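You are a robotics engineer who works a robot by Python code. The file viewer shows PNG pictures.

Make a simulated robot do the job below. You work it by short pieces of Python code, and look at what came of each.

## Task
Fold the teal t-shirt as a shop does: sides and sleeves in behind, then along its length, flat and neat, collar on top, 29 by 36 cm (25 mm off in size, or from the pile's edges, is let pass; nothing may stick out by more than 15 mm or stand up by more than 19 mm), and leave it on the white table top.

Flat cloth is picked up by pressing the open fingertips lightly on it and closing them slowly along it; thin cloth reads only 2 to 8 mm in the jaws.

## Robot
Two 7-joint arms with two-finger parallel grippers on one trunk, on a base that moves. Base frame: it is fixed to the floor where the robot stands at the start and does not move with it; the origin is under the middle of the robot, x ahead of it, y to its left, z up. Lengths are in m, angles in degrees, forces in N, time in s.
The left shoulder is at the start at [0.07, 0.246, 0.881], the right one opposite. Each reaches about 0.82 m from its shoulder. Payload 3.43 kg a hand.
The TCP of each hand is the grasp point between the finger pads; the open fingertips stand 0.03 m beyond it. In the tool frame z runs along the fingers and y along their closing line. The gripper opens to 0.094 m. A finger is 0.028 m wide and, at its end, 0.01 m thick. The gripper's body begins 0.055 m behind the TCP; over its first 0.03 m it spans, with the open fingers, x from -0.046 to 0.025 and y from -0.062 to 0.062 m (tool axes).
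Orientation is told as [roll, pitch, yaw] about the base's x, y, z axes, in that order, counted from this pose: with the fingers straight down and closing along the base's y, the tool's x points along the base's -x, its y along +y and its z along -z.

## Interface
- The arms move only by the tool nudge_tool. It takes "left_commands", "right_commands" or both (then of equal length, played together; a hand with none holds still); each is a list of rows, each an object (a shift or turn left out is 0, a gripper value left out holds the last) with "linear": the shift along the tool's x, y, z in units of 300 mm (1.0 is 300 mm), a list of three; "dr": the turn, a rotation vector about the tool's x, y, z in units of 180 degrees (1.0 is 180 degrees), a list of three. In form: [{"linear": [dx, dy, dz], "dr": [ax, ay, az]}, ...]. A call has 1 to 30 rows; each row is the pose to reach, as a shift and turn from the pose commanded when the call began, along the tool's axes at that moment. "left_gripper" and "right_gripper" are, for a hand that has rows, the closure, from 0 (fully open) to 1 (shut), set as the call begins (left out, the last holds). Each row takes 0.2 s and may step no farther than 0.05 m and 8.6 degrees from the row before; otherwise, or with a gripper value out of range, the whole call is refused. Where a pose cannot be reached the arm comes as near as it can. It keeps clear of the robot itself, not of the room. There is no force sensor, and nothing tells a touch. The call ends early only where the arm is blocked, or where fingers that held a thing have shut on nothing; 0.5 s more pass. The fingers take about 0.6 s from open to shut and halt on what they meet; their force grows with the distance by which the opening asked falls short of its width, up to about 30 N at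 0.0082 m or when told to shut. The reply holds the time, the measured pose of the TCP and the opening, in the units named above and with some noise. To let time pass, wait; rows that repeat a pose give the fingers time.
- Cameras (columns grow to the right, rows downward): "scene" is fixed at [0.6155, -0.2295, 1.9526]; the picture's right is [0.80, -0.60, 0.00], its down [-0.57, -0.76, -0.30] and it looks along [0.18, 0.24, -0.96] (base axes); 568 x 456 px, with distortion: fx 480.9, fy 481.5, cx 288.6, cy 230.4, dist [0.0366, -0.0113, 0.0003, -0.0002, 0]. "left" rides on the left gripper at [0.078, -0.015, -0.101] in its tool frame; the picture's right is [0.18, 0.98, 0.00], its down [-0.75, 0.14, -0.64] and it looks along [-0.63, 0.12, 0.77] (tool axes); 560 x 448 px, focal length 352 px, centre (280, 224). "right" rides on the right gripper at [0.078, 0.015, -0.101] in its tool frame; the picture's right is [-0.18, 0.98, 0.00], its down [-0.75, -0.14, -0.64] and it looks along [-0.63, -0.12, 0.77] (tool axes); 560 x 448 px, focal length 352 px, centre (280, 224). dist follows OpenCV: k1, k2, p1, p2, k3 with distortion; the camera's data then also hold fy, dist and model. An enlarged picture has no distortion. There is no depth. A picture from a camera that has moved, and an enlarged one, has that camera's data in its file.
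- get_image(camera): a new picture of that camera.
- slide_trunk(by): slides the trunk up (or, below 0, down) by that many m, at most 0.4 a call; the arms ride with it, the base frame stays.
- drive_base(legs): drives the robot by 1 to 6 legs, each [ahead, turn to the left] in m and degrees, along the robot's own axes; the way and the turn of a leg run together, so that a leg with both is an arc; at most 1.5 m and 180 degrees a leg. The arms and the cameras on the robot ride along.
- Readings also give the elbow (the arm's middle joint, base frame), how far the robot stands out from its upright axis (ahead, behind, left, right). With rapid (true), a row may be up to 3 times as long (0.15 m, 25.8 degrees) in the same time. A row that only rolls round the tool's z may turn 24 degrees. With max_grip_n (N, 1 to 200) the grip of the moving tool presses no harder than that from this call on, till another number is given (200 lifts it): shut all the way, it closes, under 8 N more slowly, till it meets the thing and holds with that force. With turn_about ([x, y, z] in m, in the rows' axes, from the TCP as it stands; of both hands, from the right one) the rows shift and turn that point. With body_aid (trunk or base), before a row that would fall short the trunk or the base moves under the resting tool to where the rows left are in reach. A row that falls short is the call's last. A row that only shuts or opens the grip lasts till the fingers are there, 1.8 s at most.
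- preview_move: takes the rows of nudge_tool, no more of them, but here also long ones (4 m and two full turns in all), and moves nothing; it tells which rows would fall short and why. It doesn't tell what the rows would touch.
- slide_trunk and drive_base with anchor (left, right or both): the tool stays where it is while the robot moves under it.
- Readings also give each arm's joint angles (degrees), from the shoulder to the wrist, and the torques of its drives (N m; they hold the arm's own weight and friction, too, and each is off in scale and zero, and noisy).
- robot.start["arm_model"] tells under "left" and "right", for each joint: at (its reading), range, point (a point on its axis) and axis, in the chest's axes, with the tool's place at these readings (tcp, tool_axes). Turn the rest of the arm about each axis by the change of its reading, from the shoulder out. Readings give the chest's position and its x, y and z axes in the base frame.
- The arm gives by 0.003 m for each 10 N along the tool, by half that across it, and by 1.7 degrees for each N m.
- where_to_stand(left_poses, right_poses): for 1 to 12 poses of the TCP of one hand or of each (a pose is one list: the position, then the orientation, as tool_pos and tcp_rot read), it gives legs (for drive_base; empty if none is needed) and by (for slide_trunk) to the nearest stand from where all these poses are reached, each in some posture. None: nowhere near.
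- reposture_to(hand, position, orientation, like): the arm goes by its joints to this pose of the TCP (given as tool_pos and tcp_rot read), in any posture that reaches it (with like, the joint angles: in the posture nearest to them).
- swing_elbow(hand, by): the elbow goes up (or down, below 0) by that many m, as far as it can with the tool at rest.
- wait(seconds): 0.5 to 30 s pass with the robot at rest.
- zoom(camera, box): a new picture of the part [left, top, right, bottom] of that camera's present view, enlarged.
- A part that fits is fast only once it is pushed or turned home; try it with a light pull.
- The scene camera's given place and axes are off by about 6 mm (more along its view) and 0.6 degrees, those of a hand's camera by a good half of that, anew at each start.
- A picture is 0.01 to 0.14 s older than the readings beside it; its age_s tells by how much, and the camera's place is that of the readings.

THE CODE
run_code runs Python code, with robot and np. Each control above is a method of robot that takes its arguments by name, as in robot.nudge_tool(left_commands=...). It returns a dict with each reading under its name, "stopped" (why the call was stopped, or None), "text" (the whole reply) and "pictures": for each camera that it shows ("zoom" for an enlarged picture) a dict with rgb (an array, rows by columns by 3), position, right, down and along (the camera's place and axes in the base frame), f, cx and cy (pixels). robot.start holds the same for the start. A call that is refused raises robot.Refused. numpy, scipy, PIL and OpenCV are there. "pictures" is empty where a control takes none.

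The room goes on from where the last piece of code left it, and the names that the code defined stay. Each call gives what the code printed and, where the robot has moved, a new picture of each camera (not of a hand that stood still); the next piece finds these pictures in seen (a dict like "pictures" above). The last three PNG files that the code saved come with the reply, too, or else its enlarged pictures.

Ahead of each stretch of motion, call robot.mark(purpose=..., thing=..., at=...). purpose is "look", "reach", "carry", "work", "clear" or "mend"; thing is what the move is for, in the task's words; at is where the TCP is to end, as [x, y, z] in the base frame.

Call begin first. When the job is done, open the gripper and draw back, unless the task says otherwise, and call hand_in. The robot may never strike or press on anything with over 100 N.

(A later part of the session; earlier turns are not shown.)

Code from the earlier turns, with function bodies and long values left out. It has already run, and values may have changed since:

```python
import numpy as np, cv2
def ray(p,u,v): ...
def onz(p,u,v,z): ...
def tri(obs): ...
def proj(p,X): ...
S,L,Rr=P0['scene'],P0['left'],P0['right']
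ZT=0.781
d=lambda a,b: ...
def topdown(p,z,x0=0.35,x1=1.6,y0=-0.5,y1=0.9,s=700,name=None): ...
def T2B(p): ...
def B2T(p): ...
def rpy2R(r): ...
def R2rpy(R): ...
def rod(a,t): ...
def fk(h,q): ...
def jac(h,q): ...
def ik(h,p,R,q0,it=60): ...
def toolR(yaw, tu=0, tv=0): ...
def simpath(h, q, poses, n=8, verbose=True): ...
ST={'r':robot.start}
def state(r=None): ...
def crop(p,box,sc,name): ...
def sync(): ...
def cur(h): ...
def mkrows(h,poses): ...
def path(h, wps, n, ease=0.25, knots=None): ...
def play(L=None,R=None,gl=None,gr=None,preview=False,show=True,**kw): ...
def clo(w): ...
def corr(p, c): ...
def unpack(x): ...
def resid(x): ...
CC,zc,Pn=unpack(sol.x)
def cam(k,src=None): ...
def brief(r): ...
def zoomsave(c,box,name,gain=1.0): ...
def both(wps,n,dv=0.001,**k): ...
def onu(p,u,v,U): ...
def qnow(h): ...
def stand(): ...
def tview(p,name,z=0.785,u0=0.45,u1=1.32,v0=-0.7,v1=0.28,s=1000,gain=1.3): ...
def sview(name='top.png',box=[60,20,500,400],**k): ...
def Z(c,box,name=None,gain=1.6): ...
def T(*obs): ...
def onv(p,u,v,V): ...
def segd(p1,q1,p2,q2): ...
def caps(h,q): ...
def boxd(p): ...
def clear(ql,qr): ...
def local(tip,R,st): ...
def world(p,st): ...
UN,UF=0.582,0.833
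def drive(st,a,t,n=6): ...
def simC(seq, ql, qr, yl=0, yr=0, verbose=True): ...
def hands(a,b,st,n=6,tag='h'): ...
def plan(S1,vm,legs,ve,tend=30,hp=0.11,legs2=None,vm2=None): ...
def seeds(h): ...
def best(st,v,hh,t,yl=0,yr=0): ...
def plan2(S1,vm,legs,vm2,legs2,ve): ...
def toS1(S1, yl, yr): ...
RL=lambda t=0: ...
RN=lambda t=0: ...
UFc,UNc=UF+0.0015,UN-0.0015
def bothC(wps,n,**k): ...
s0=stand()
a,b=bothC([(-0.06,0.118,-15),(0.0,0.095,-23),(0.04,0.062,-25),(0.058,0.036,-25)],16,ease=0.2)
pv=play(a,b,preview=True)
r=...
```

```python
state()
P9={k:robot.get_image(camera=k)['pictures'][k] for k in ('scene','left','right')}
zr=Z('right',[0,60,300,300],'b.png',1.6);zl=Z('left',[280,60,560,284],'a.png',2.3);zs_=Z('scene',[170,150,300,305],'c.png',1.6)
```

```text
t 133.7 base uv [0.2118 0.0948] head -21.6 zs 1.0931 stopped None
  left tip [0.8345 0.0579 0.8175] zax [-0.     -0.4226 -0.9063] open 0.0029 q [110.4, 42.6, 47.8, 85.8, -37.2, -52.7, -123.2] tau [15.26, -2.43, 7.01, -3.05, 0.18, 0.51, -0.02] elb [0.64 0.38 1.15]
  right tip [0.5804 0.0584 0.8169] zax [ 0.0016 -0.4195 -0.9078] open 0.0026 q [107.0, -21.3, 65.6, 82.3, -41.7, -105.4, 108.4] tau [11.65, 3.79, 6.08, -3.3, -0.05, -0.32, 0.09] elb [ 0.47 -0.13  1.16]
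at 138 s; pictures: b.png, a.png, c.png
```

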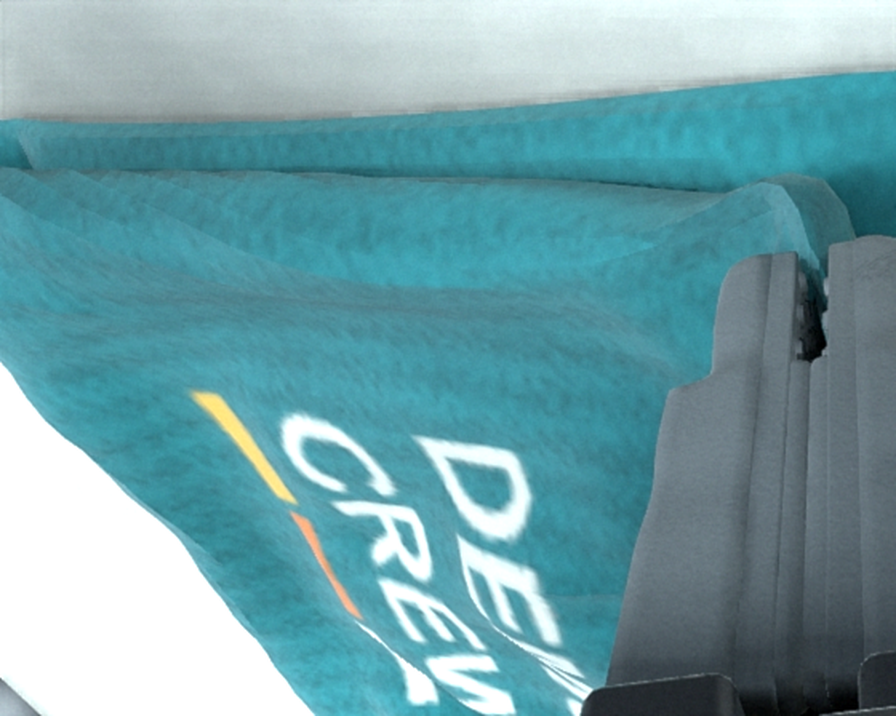

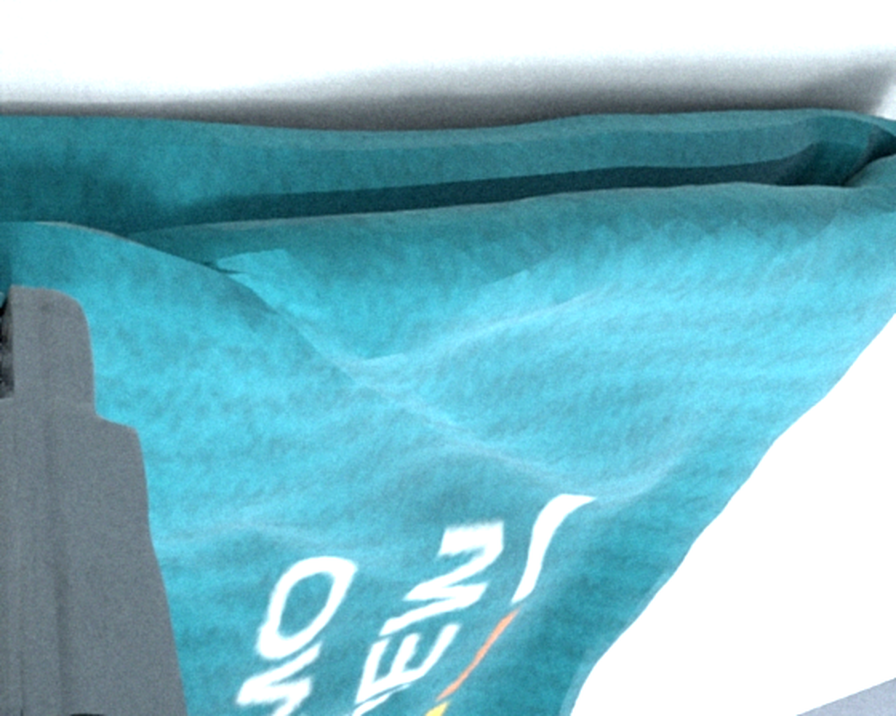

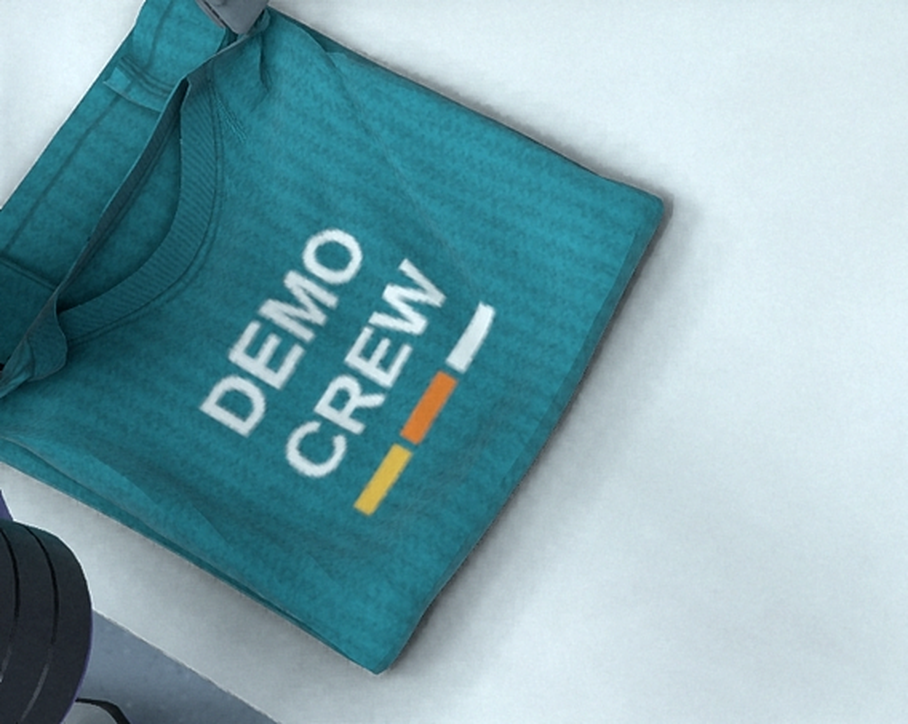

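```python
print('yellow near',T((zr,206,394),(zs_,363,511)))
print('yellow/orange',T((zr,291,505),(zs_,405,446)))
print('orange/white',T((zr,358,620),(zs_,452,372)),T((zl,516,606),(zs_,452,372)))
print('white far',T((zl,577,496),(zs_,487,305)))
print('D foot',T((zr,414,436),(zs_,247,437)))
print('W far',T((zl,445,527),(zs_,404,261)),T((zl,502,522),(zs_,446,292)))
Lc,Rc_,Sc=cam('left',P9),cam('right',P9),cam('scene',P9)
print('hem far corner',B2T(onz(Lc,94,107,0.785)),'hem near corner',B2T(onz(Rc_,479,89,0.785)),B2T(onz(Rc_,479,89,0.79)))
print('hem mid',B2T(onz(Rc_,438,278,0.782)),B2T(onz(Lc,121,278,0.782)),B2T(onz(zs_,52/1.6,140/1.6,0.784)))
for px in [(378,673),(440,590),(530,470),(600,330),(664,203)]:
    print('fold',px,B2T(onz(zs_,px[0]/1.6,px[1]/1.6,0.79)),B2T(onz(zs_,px[0]/1.6,px[1]/1.6,0.80)))
```

```text
yellow near (array([ 0.6307, -0.1488,  0.7997]), np.float64(0.0003))
yellow/orange (array([ 0.6721, -0.1483,  0.7981]), np.float64(0.0003))
orange/white (array([ 0.719 , -0.1486,  0.8012]), np.float64(0.0002)) (array([ 0.7183, -0.1468,  0.7974]), np.float64(0.0015))
white far (array([ 0.7602, -0.1427,  0.7966]), np.float64(0.0015))
D foot (array([ 0.6336, -0.0734,  0.7995]), np.float64(0.0004))
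W far (array([ 0.7595, -0.0912,  0.7981]), np.float64(0.0003)) (array([ 0.7552, -0.1189,  0.7955]), np.float64(0.002))
hem far corner [0.8509 0.1256 0.785 ] hem near corner [0.5604 0.1295 0.785 ] [0.5584 0.1294 0.79  ]
hem mid [0.6698 0.1254 0.782 ] [0.7476 0.1255 0.782 ] [0.7237 0.1227 0.784 ]
fold (378, 673) [ 0.5631 -0.2004  0.79  ] [ 0.5624 -0.2025  0.8   ]
fold (440, 590) [ 0.6165 -0.2046  0.79  ] [ 0.6153 -0.2067  0.8   ]
fold (530, 470) [ 0.6959 -0.2111  0.79  ] [ 0.694  -0.2131  0.8   ]
fold (600, 330) [ 0.7822 -0.2024  0.79  ] [ 0.7796 -0.2045  0.8   ]
fold (664, 203) [ 0.8635 -0.1945  0.79  ] [ 0.8602 -0.1967  0.8   ]
at 138 s; pictures: none, as the robot has not moved
```

```python
S0c=corr(S,CC['s']);rgb=S['rgb'].astype(int)
m=(rgb[...,0]-rgb[...,2]>35)&(np.arange(568)[None]>290)&(np.arange(568)[None]<340)&(np.arange(456)[:,None]>165)&(np.arange(456)[:,None]<215)
yy,xx=np.nonzero(m);Pb=np.array([B2T(onz(S0c,x,y,0.7835)) for x,y in zip(xx,yy)]);print('bar flat',Pb.mean(0),len(Pb))
for n,px in dict(hem_mid=(176,123),nkN=(394.5,273),nkF=(421.5,221.5),back=(400,243)).items(): print(n,B2T(onz(S0c,*px,0.7835)))
raw=tview(S0c,'a.png',z=0.7835,u0=0.62,u1=1.19,v0=-0.6,v1=0.2,s=1400)
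zoomsave('scene',[205,180,305,300],'c.png',1.8);
```

```text
bar flat [ 0.9288 -0.2736  0.7835] 84
hem_mid [0.8985 0.1562 0.7835]
nkN [ 0.8283 -0.5462  0.7835]
nkF [ 0.9833 -0.545   0.7835]
back [ 0.9043 -0.5234  0.7835]
at 142 s; pictures: a.png, c.png
```

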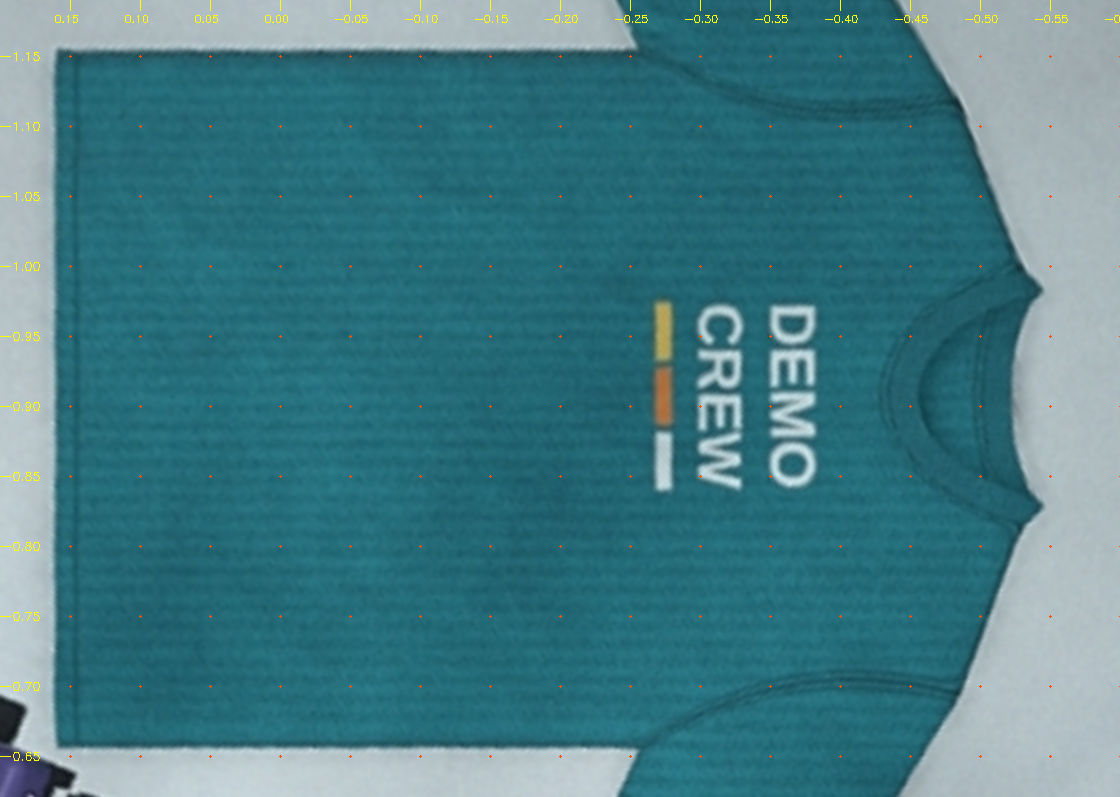

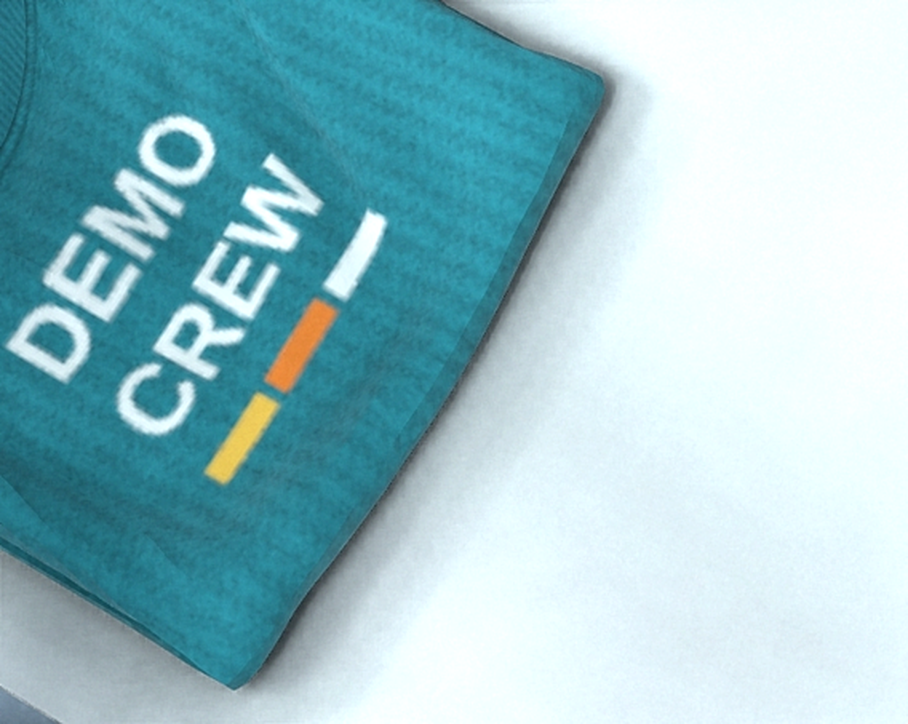

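```python
s0=stand()
for turn in (0,12,20):
  for tend in (10,30,40):
    D=drive(s0,0,turn);seq=[(0.058,0.036,25,s,'') for s in D];st=D[-1]
    seq+=hands((0.058,0.036,25),(0.07,0.08,tend),st,3,'')+hands((0.07,0.08,tend),(0.102,0.032,tend),st,3,'rel')+hands((0.102,0.032,tend),(0.16,0.03,0),st,3,'brush')
    print('turn',turn,'tilt',tend);w,_,_=simC(seq,qnow('left'),qnow('right'),180,0);print(np.round(w,3))
```

```text
turn 0 tilt 10
rel v 0.10 [  0.21   0.09 -21.6    1.09] err 0.000 0.000 arm 0.082 chest 0.085 [ 116.   38.   40.   86.  -40.  -63. -113.] [102. -17.  71.  84. -50. -95. 104.] Relb [ 0.47 -0.16  1.14] leg 0.36
brush v 0.16 [  0.21   0.09 -21.6    1.09] err 0.000 0.000 arm 0.079 chest 0.074 [ 120.   38.   35.   88.  -42.  -69. -110.] [ 97. -19.  75.  80. -54. -88. 101.] Relb [ 0.47 -0.15  1.12] leg 0.36
[ 0.     0.079  0.074 -0.191  0.363]
turn 0 tilt 30
rel v 0.10 [  0.21   0.09 -21.6    1.09] err 0.000 0.014 arm 0.086 chest 0.071 [ 110.   53.   49.   90.  -37.  -51. -131.] [  70.  -23.   90.   73.  -45. -164.  146.] Relb [ 0.46 -0.12  1.01] leg 0.36
brush v 0.16 [  0.21   0.09 -21.6    1.09] err 0.000 0.000 arm 0.079 chest 0.062 [ 120.   39.   36.   88.  -43.  -70. -109.] [  43.  -23.  114.   80.  -82. -152.  123.] Relb [ 0.4  -0.1   0.91] leg 0.36
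[ 0.014  0.074  0.062 -0.131  0.363]
turn 0 tilt 40
rel v 0.10 [  0.21   0.09 -21.6    1.09] err 0.000 0.038 arm 0.094 chest 0.068 [ 103.   59.   55.   90.  -30.  -48. -144.] [  74.  -23.   84.   75.  -41. -164.  148.] Relb [ 0.46 -0.12  1.02] leg 0.36
brush v 0.16 [  0.21   0.09 -21.6    1.09] err 0.000 0.000 arm 0.079 chest 0.062 [ 119.   40.   37.   88.  -44.  -71. -109.] [  43.  -23.  113.   80.  -82. -152.  123.] Relb [ 0.41 -0.1   0.91] leg 0.36
[ 0.038  0.076  0.062 -0.131  0.363]
turn 12 tilt 10
rel v 0.10 [ 0.21  0.09 -9.6   1.09] err 0.000 0.000 arm 0.062 chest 0.111 [ 107.   18.   49.   68.  -33.  -68. -118.] [106.  -4.  68.  96. -50. -90. 111.] Relb [ 0.52 -0.16  1.16] leg 0.36
brush v 0.16 [ 0.21  0.09 -9.6   1.09] err 0.000 0.000 arm 0.059 chest 0.105 [ 110.   19.   43.   71.  -35.  -74. -115.] [101.  -6.  72.  92. -55. -83. 109.] Relb [ 0.52 -0.15  1.14] leg 0.36
[ 0.     0.059  0.094 -0.199  0.363]
turn 12 tilt 30
rel v 0.10 [ 0.21  0.09 -9.6   1.09] err 0.000 0.000 arm 0.056 chest 0.105 [ 100.   33.   58.   74.  -30.  -57. -135.] [ 109.  -22.   61.   80.  -33. -108.  116.] Relb [ 0.51 -0.07  1.16] leg 0.36
brush v 0.16 [ 0.21  0.09 -9.6   1.09] err 0.000 0.000 arm 0.059 chest 0.105 [ 110.   20.   44.   71.  -35.  -74. -115.] [102.  -6.  71.  92. -55. -83. 108.] Relb [ 0.52 -0.15  1.14] leg 0.36
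[ 0.     0.056  0.094 -0.152  0.363]
turn 12 tilt 40
rel v 0.10 [ 0.21  0.09 -9.6   1.09] err 0.000 0.000 arm 0.050 chest 0.105 [  94.   38.   64.   75.  -26.  -54. -145.] [  91.  -23.   69.   71.  -31. -143.  139.] Relb [ 0.51 -0.07  1.09] leg 0.36
brush v 0.16 [ 0.21  0.09 -9.6   1.09] err 0.000 0.000 arm 0.060 chest 0.105 [ 110.   20.   44.   71.  -35.  -74. -115.] [  71.   -2.   96.   93.  -69. -120.  124.] Relb [ 0.51 -0.17  1.  ] leg 0.36
[ 0.     0.05   0.094 -0.167  0.363]
turn 20 tilt 10
rel v 0.10 [ 0.21  0.09 -1.6   1.09] err 0.000 0.000 arm 0.040 chest 0.122 [ 101.    5.   53.   53.  -29.  -75. -122.] [108.   5.  65. 104. -51. -87. 115.] Relb [ 0.55 -0.16  1.17] leg 0.36
brush v 0.16 [ 0.21  0.09 -1.6   1.09] err 0.000 0.000 arm 0.038 chest 0.121 [ 104.    6.   48.   56.  -31.  -80. -119.] [104.   3.  69. 100. -56. -80. 114.] Relb [ 0.56 -0.15  1.15] leg 0.36
[ 0.     0.036  0.097 -0.2    0.363]
turn 20 tilt 30
rel v 0.10 [ 0.21  0.09 -1.6   1.09] err 0.000 0.000 arm 0.037 chest 0.121 [  96.   18.   62.   61.  -27.  -63. -137.] [ 111.  -13.   58.   89.  -33. -105.  120.] Relb [ 0.54 -0.07  1.18] leg 0.36
brush v 0.16 [ 0.21  0.09 -1.6   1.09] err 0.000 0.000 arm 0.038 chest 0.121 [ 104.    6.   48.   56.  -31.  -80. -119.] [104.   3.  68. 100. -56. -80. 113.] Relb [ 0.56 -0.15  1.15] leg 0.36
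[ 0.     0.037  0.097 -0.151  0.363]
turn 20 tilt 40
rel v 0.10 [ 0.21  0.09 -1.6   1.09] err 0.000 0.000 arm 0.031 chest 0.123 [  90.   23.   68.   62.  -23.  -60. -146.] [ 111.  -22.   54.   80.  -24. -114.  122.] Relb [ 0.52 -0.03  1.17] leg 0.36
brush v 0.16 [ 0.21  0.09 -1.6   1.09] err 0.000 0.000 arm 0.038 chest 0.121 [ 104.    6.   49.   56.  -31.  -80. -118.] [105.   3.  68. 100. -56. -79. 113.] Relb [ 0.56 -0.15  1.16] leg 0.36
[ 0.     0.031  0.097 -0.15   0.363]
at 142 s; pictures: none, as the robot has not moved
```

```python
r=robot.drive_base(legs=[[0,13]],anchor='both');ST['r']=r;state();sync()
a,b=bothC([(0.068,0.068,-30),(0.086,0.056,-33),(0.102,0.034,-33)],10,ease=0.2)
pv=play(a,b,preview=True)
def pview(): sview(box=[60,90,340,330],u0=0.48,u1=0.95,v0=-0.3,v1=0.26,s=1750,z=0.795)
if 'every row' in pv['text'] and r['stopped'] is None:
    r=play(a,b);pview();zoomsave('scene',[90,120,290,290],'c.png',1.6)
```

```text
t 147.8 base uv [0.2067 0.0952] head -8.5 zs 1.0929 stopped None
  left tip [0.8344 0.0583 0.817 ] zax [ 0.0015 -0.421  -0.907 ] open 0.0029 q [101.5, 20.3, 55.9, 66.9, -29.2, -59.6, -127.9] tau [17.4, -0.65, 6.66, -3.4, 0.27, 0.56, 0.02] elb [0.6  0.36 1.13]
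  right tip [0.5805 0.0584 0.8167] zax [ 0.0022 -0.4194 -0.9078] open 0.0026 q [110.6, -7.7, 61.7, 95.2, -41.0, -100.8, 115.2] tau [13.33, 3.73, 5.68, -2.67, 0.15, -0.57, 0.08] elb [ 0.52 -0.14  1.18]
every row is in reach
left meas-cmd [-0.0002 -0.0005  0.0004]
right meas-cmd [-0.0002 -0.0003  0.0001]
t 150.5 base uv [0.2067 0.0952] head -8.5 zs 1.0927 stopped None
  left tip [0.8343 0.1016 0.8154] zax [-0.     -0.5432 -0.8396] open 0.0029 q [99.0, 31.9, 59.3, 72.8, -27.5, -56.3, -138.1] tau [17.58, -0.41, 7.1, -2.18, 0.3, 0.48, 0.06] elb [0.59 0.42 1.12]
  right tip [0.5803 0.1017 0.8151] zax [-0.0004 -0.5446 -0.8387] open 0.0026 q [104.3, -20.3, 63.3, 79.4, -33.3, -117.2, 123.1] tau [12.22, 3.65, 6.03, -2.71, 0.04, -0.37, 0.09] elb [ 0.51 -0.07  1.14]
at 151 s; pictures: scene, right, left, top.png, c.png
```

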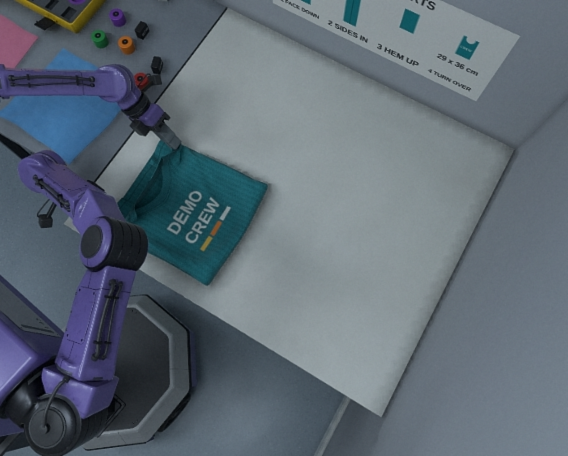

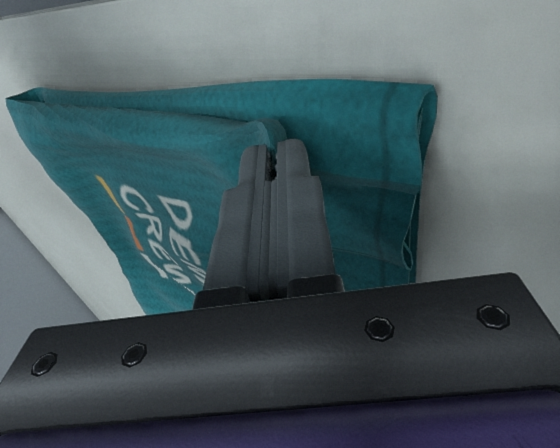

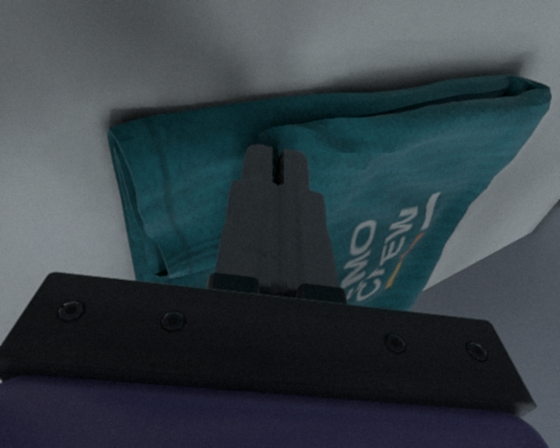

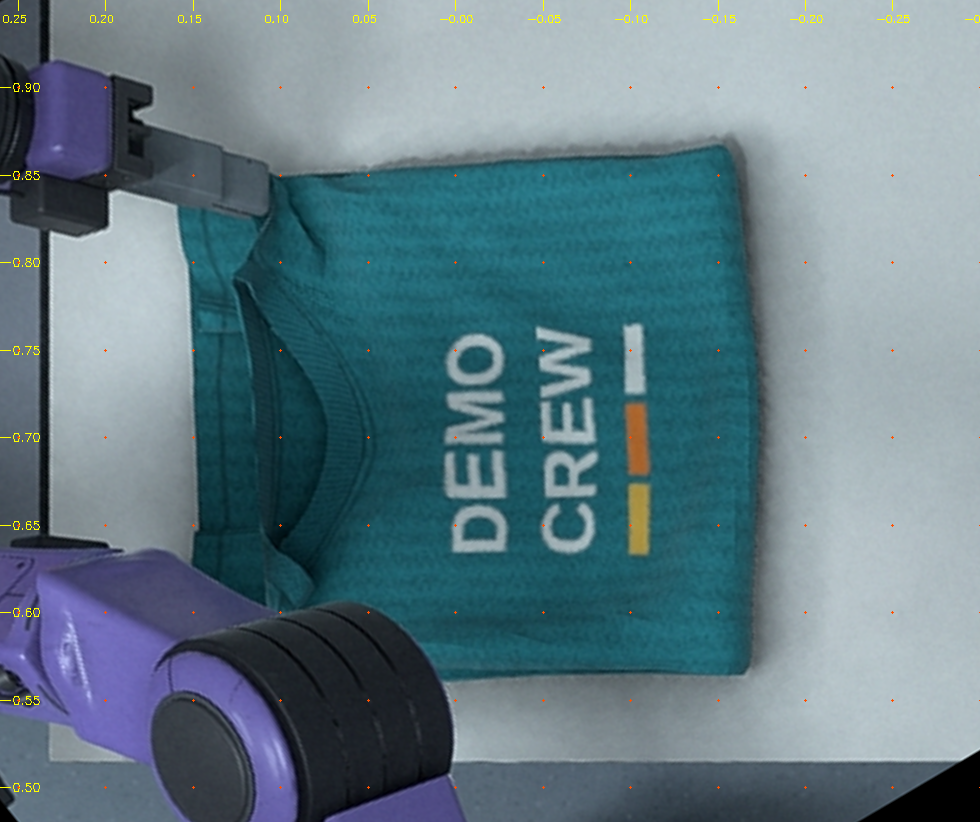

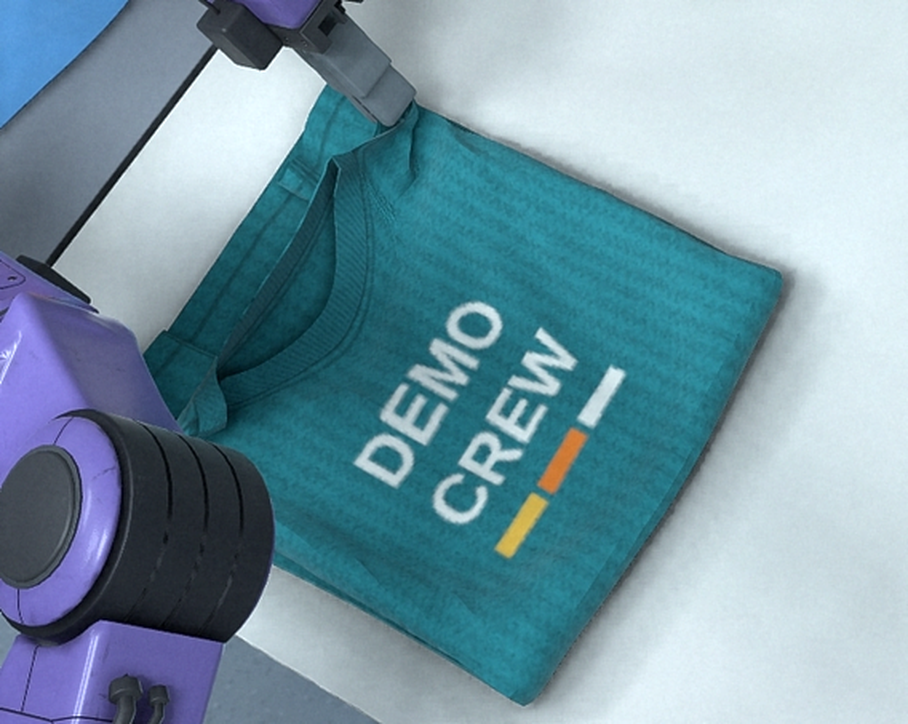

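```python
robot.mark(purpose='mend',thing='teal t-shirt: set the length fold to 36 cm',at=list(T2B([UN,0.135,ZT+0.06])))
a,b=bothC([(0.075,0.085,-25),(0.035,0.15,-18),(0.03,0.19,-15)],12,ease=0.2)
pv=play(a,b,preview=True)
if 'every row' in pv['text']:
    r=play(a,b);pview()
```

```text
every row is in reach
left meas-cmd [-0.0001 -0.0003  0.0002]
right meas-cmd [ 0.0002 -0.      0.0005]
t 154.1 base uv [0.2067 0.0952] head -8.5 zs 1.0935 stopped None
  left tip [0.8344 0.0296 0.9712] zax [ 0.0005 -0.2605 -0.9655] open 0.0029 q [116.1, 9.0, 56.4, 55.9, -16.2, -86.1, -112.1] tau [18.04, 0.89, 5.44, -5.3, 0.15, 0.3, 0.09] elb [0.58 0.31 1.21]
  right tip [0.5807 0.03   0.9715] zax [-0.     -0.2588 -0.9659] open 0.0026 q [120.3, 12.5, 78.4, 104.8, -27.1, -114.8, 116.4] tau [13.16, 2.48, 6.64, -4.16, 0.14, -0.35, -0.01] elb [ 0.49 -0.23  1.23]
at 154 s; pictures: scene, right, left, top.png
```

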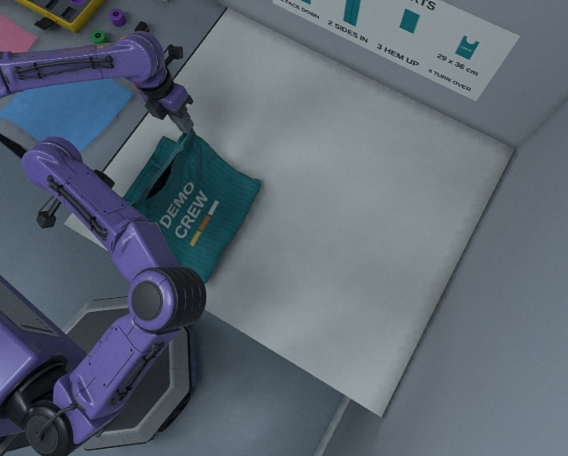

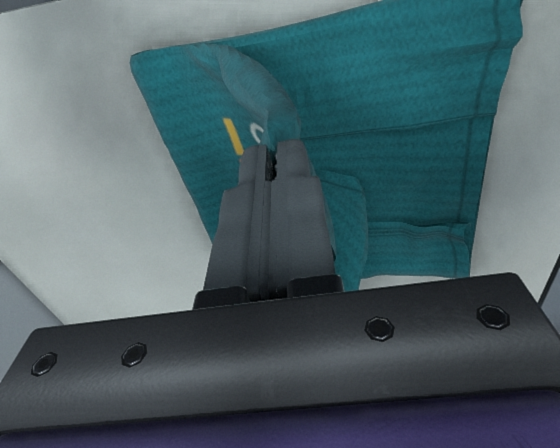

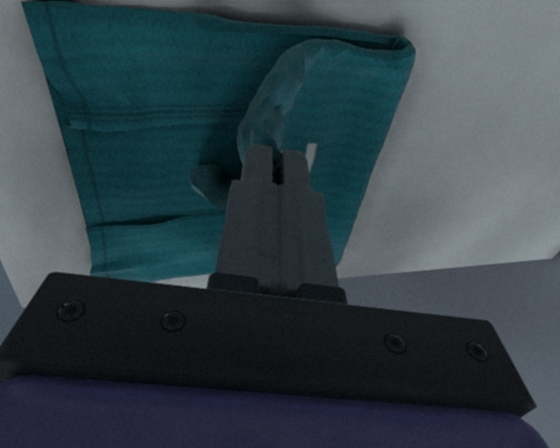

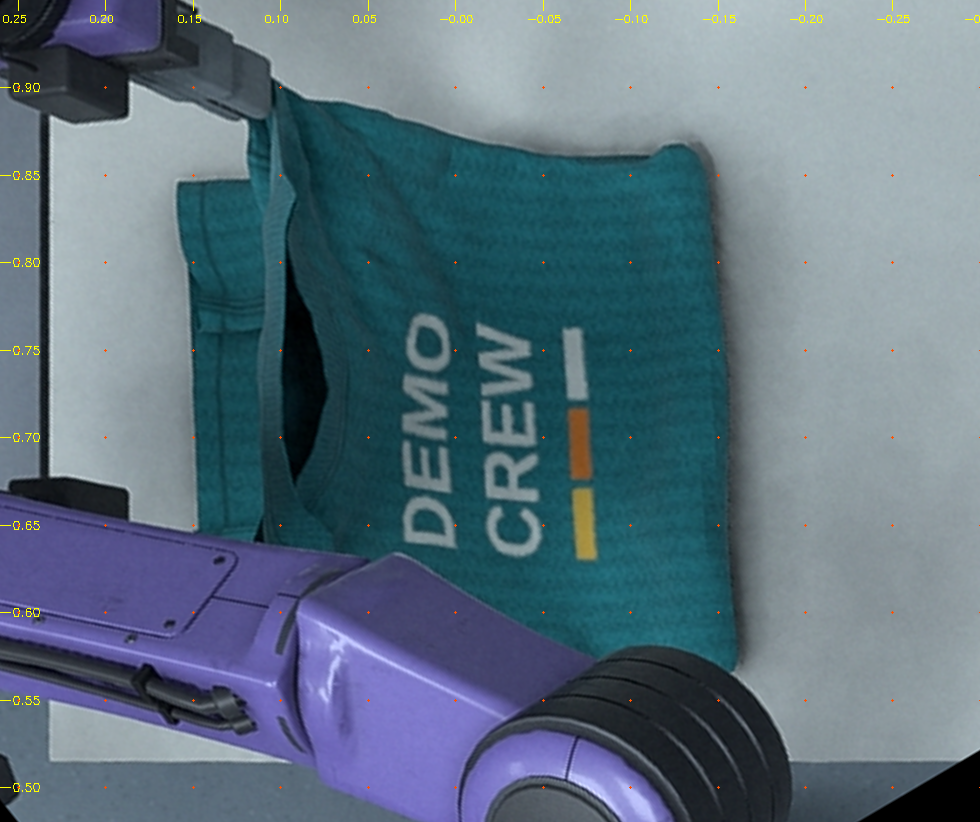

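```python
kn=np.array([0,0.16,0.45,0.72,0.9,1])
a=path('left',[([UFc,0.031,ZT+0.188],RL(-15)),([UFc,0.052,ZT+0.138],RL(-20)),([UFc,0.094,ZT+0.085],RL(-26)),([UFc,0.123,ZT+0.05],RL(-30)),([UFc,0.135,ZT+0.034],RL(-30))],17,knots=kn,ease=0.15)
b=path('right',[([UNc,0.05,ZT+0.19],RN(-15)),([UNc,0.056,ZT+0.138],RN(-18)),([UNc,0.095,ZT+0.085],RN(-22)),([UNc,0.123,ZT+0.05],RN(-24)),([UNc,0.135,ZT+0.034],RN(-24))],17,knots=kn,ease=0.15)
pv=play(a,b,preview=True)
if 'every row' in pv['text']:
    r=play(a,b);pview();zoomsave('scene',[90,110,290,290],'c.png',1.6)
```

```text
every row is in reach
left meas-cmd [ 0.0002 -0.0002  0.0008]
right meas-cmd [0.0002 0.0001 0.0001]
t 158.6 base uv [0.2067 0.0952] head -8.5 zs 1.0925 stopped None
  left tip [0.8347 0.1348 0.8158] zax [ 0.0009 -0.5    -0.866 ] open 0.0029 q [101.2, 34.8, 57.2, 74.4, -28.4, -58.8, -137.4] tau [17.01, -0.65, 7.18, -2.56, 0.35, 0.41, 0.01] elb [0.58 0.43 1.13]
  right tip [0.5807 0.1351 0.8151] zax [ 0.0007 -0.4067 -0.9135] open 0.0026 q [102.7, -18.7, 67.5, 79.6, -39.0, -110.3, 119.9] tau [12.12, 2.17, 6.79, -3.05, 0.03, -0.4, 0.04] elb [ 0.52 -0.08  1.14]
at 159 s; pictures: scene, right, left, top.png, c.png
```

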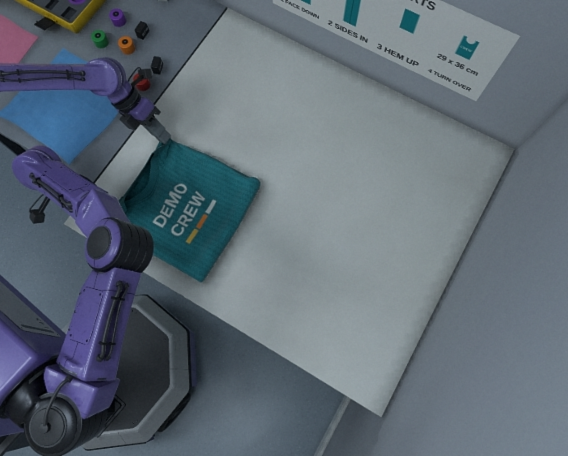

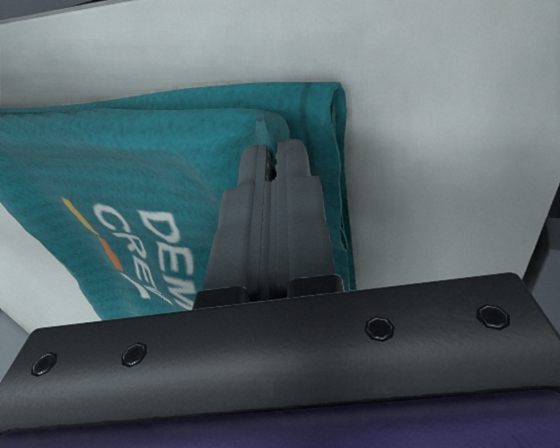

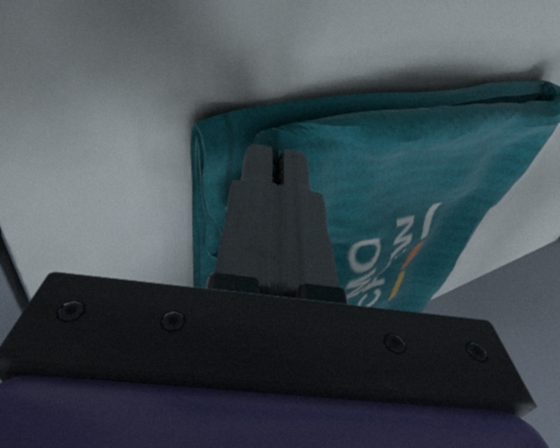

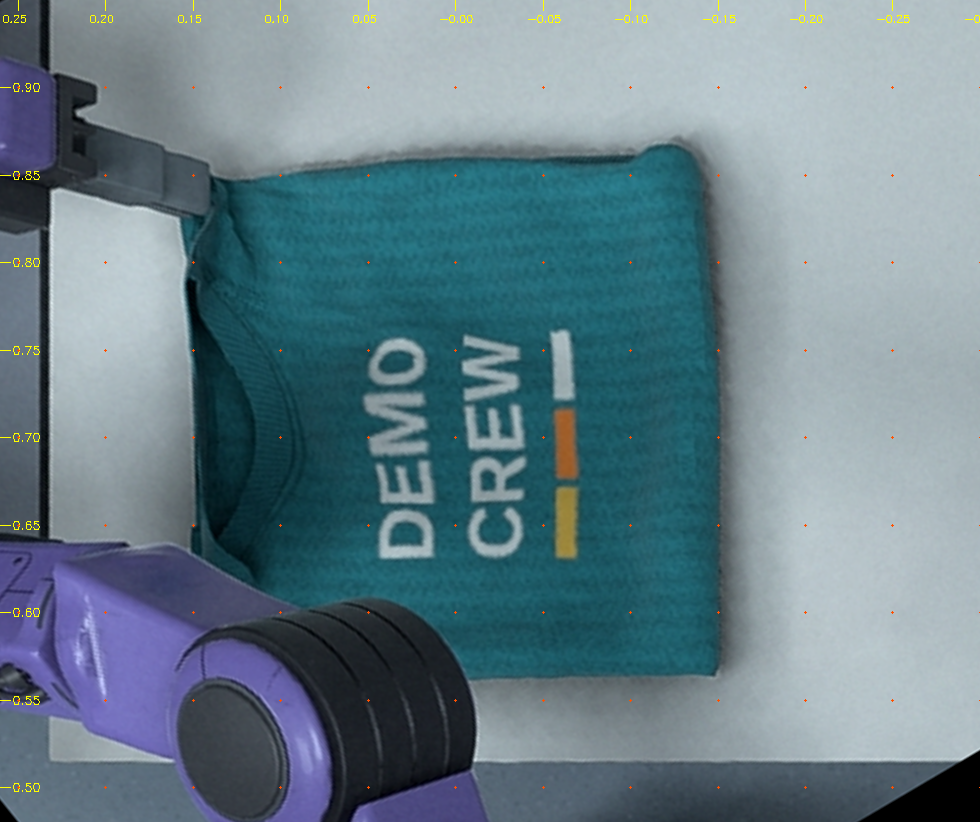

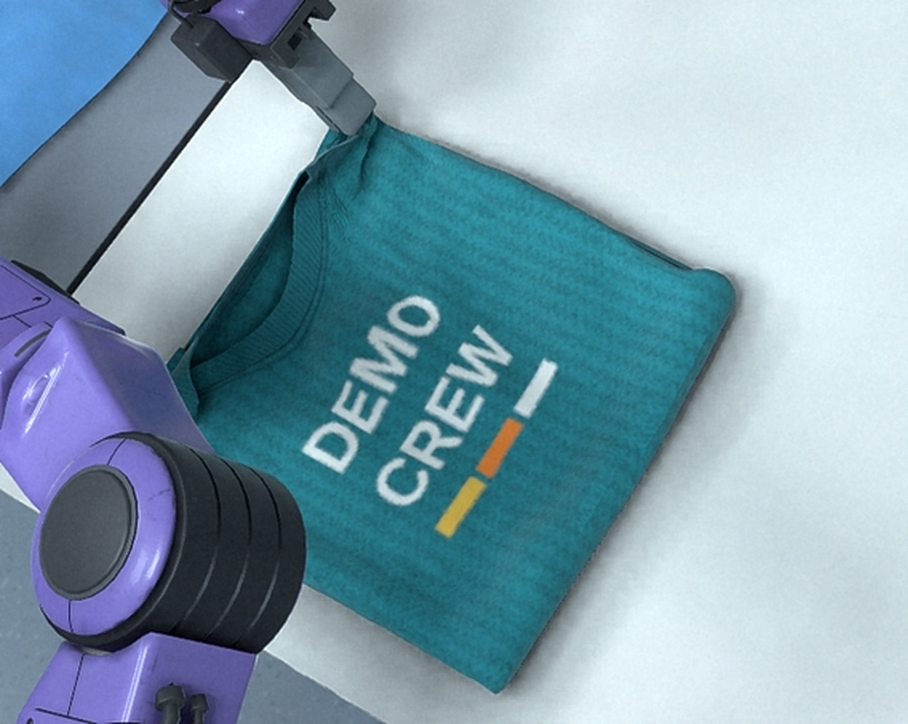

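```python
robot.mark(purpose='clear',thing='teal t-shirt, shoulder corners',at=list(T2B([UN,0.2,ZT+0.09])))
a=path('left',[([UFc,0.14,ZT+0.032],RL(-30))],2);b=path('right',[([UNc,0.14,ZT+0.032],RN(-24))],2)
r=play(a,b,show=False)
r=play([cur('left')]*3,[cur('right')]*3,gl=clo(0.032),gr=clo(0.032),max_grip_n=200,show=False);brief(r)
zoomsave('left',[170,80,390,256],'a.png',2.3);zoomsave('right',[170,60,410,252],'b.png',1.6);zoomsave('scene',[100,110,220,230],'c.png',1.6);
```

```text
160.9  | left cmdz 0.8130 dz 0.1 tau 17.1 -2.3 0.40 op 0.0319 | right cmdz 0.8130 dz -0.4 tau 12.4 -2.9 -0.47 op 0.0316
at 161 s; pictures: scene, right, left, a.png, b.png, c.png
```

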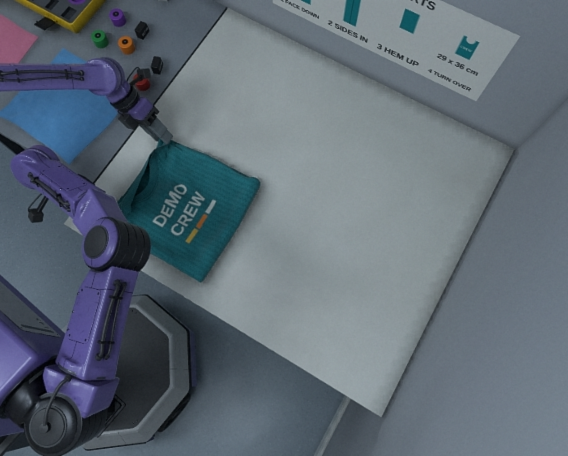

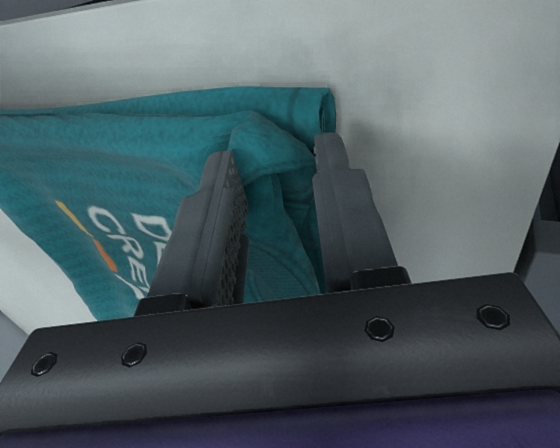

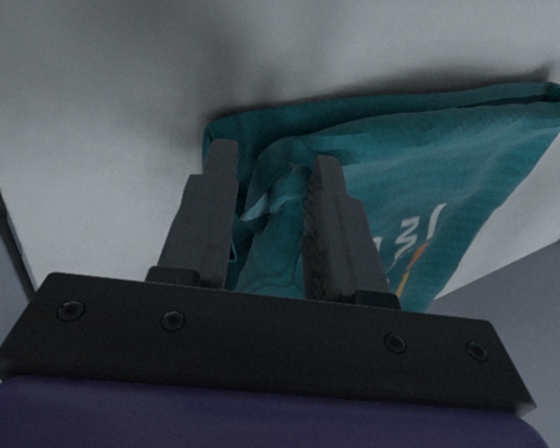

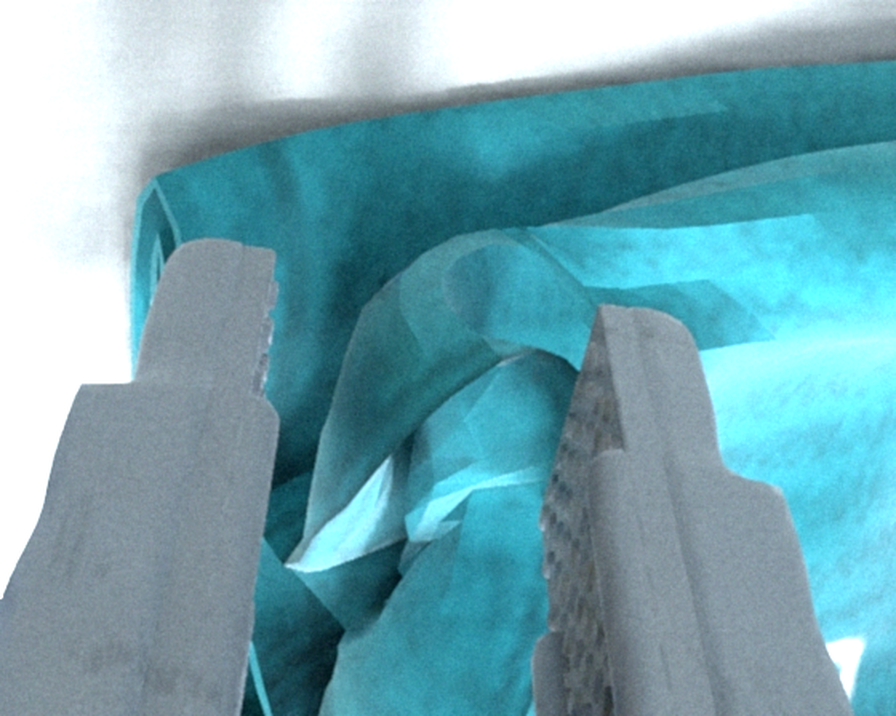

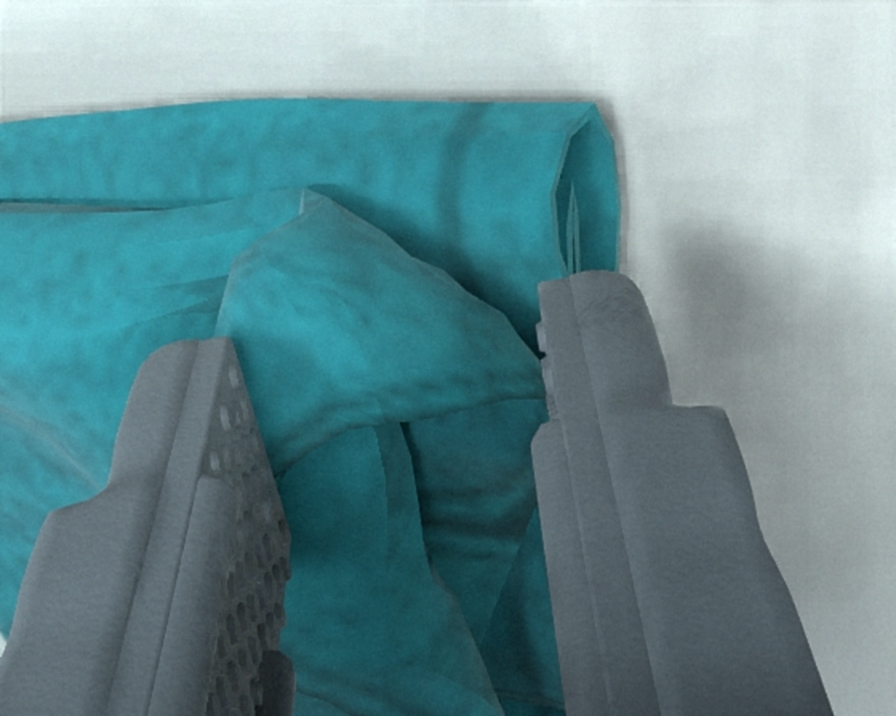

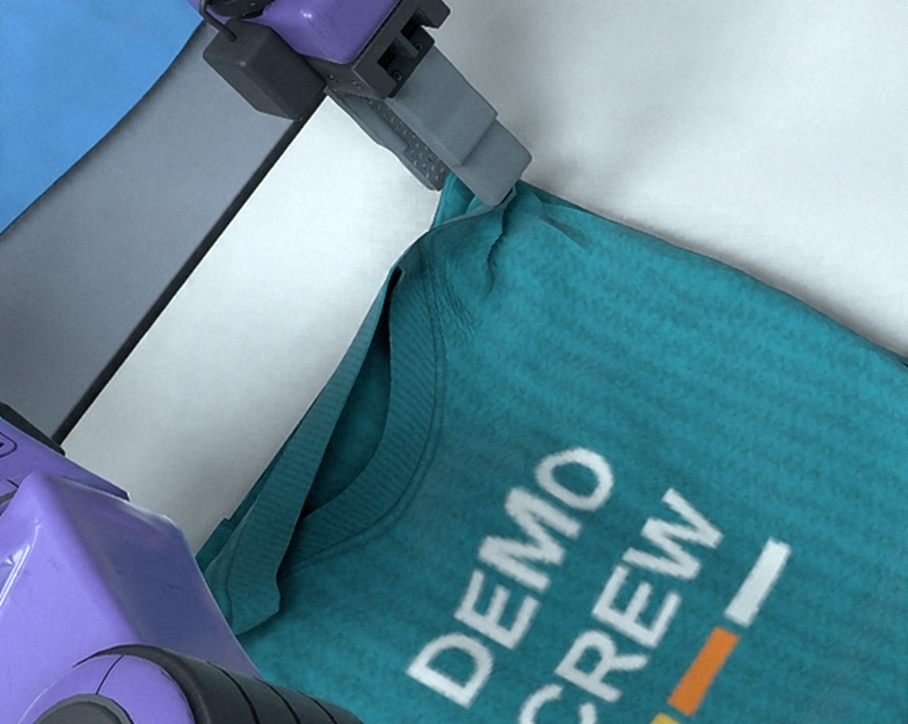

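```python
robot.mark(purpose='work',thing='teal t-shirt: smooth shoulders and collar flat',at=list(T2B([UN,0.195,ZT+0.056])))
kn=np.array([0,0.25,0.55,0.75,1])
a=path('left',[([UF-0.004,0.138,ZT+0.031],RL(-10)),([UF-0.004,0.172,ZT+0.027],RL(0)),([UF-0.004,0.195,ZT+0.023],RL(0)),([UF,0.2,ZT+0.085],RL(0))],20,knots=kn,ease=0.1)
b=path('right',[([UN+0.006,0.132,ZT+0.033],RN(-8)),([UN+0.006,0.172,ZT+0.029],RN(0)),([UN+0.006,0.197,ZT+0.025],RN(0)),([UN,0.2,ZT+0.085],RN(0))],20,knots=kn,ease=0.1)
pv=play(a,b,preview=True)
if 'every row' in pv['text']:
    r=play(a,b);pview();zoomsave('left',[200,0,560,288],'a.png',2.3);zoomsave('right',[0,20,340,292],'b.png',1.6)
```

```text
every row is in reach
left meas-cmd [ 0.0003 -0.0002  0.0005]
right meas-cmd [ 0.      0.0004 -0.0003]
t 166.0 base uv [0.2067 0.0952] head -8.5 zs 1.0935 stopped None
  left tip [0.8333 0.1999 0.8665] zax [ 0.0017  0.0017 -1.    ] open 0.0319 q [117.1, 24.1, 43.7, 74.3, -31.7, -79.8, -116.3] tau [17.33, -0.42, 5.58, -4.31, 0.09, 0.06, 0.07] elb [0.58 0.39 1.2 ]
  right tip [0.582  0.2003 0.8657] zax [-0.0017 -0.0035 -1.    ] open 0.0316 q [100.1, -9.4, 80.9, 86.3, -49.9, -96.2, 114.6] tau [13.52, 1.72, 7.75, -2.3, 0.08, -0.14, 0.1] elb [ 0.53 -0.13  1.14]
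at 166 s; pictures: scene, right, left, top.png, a.png, b.png
```

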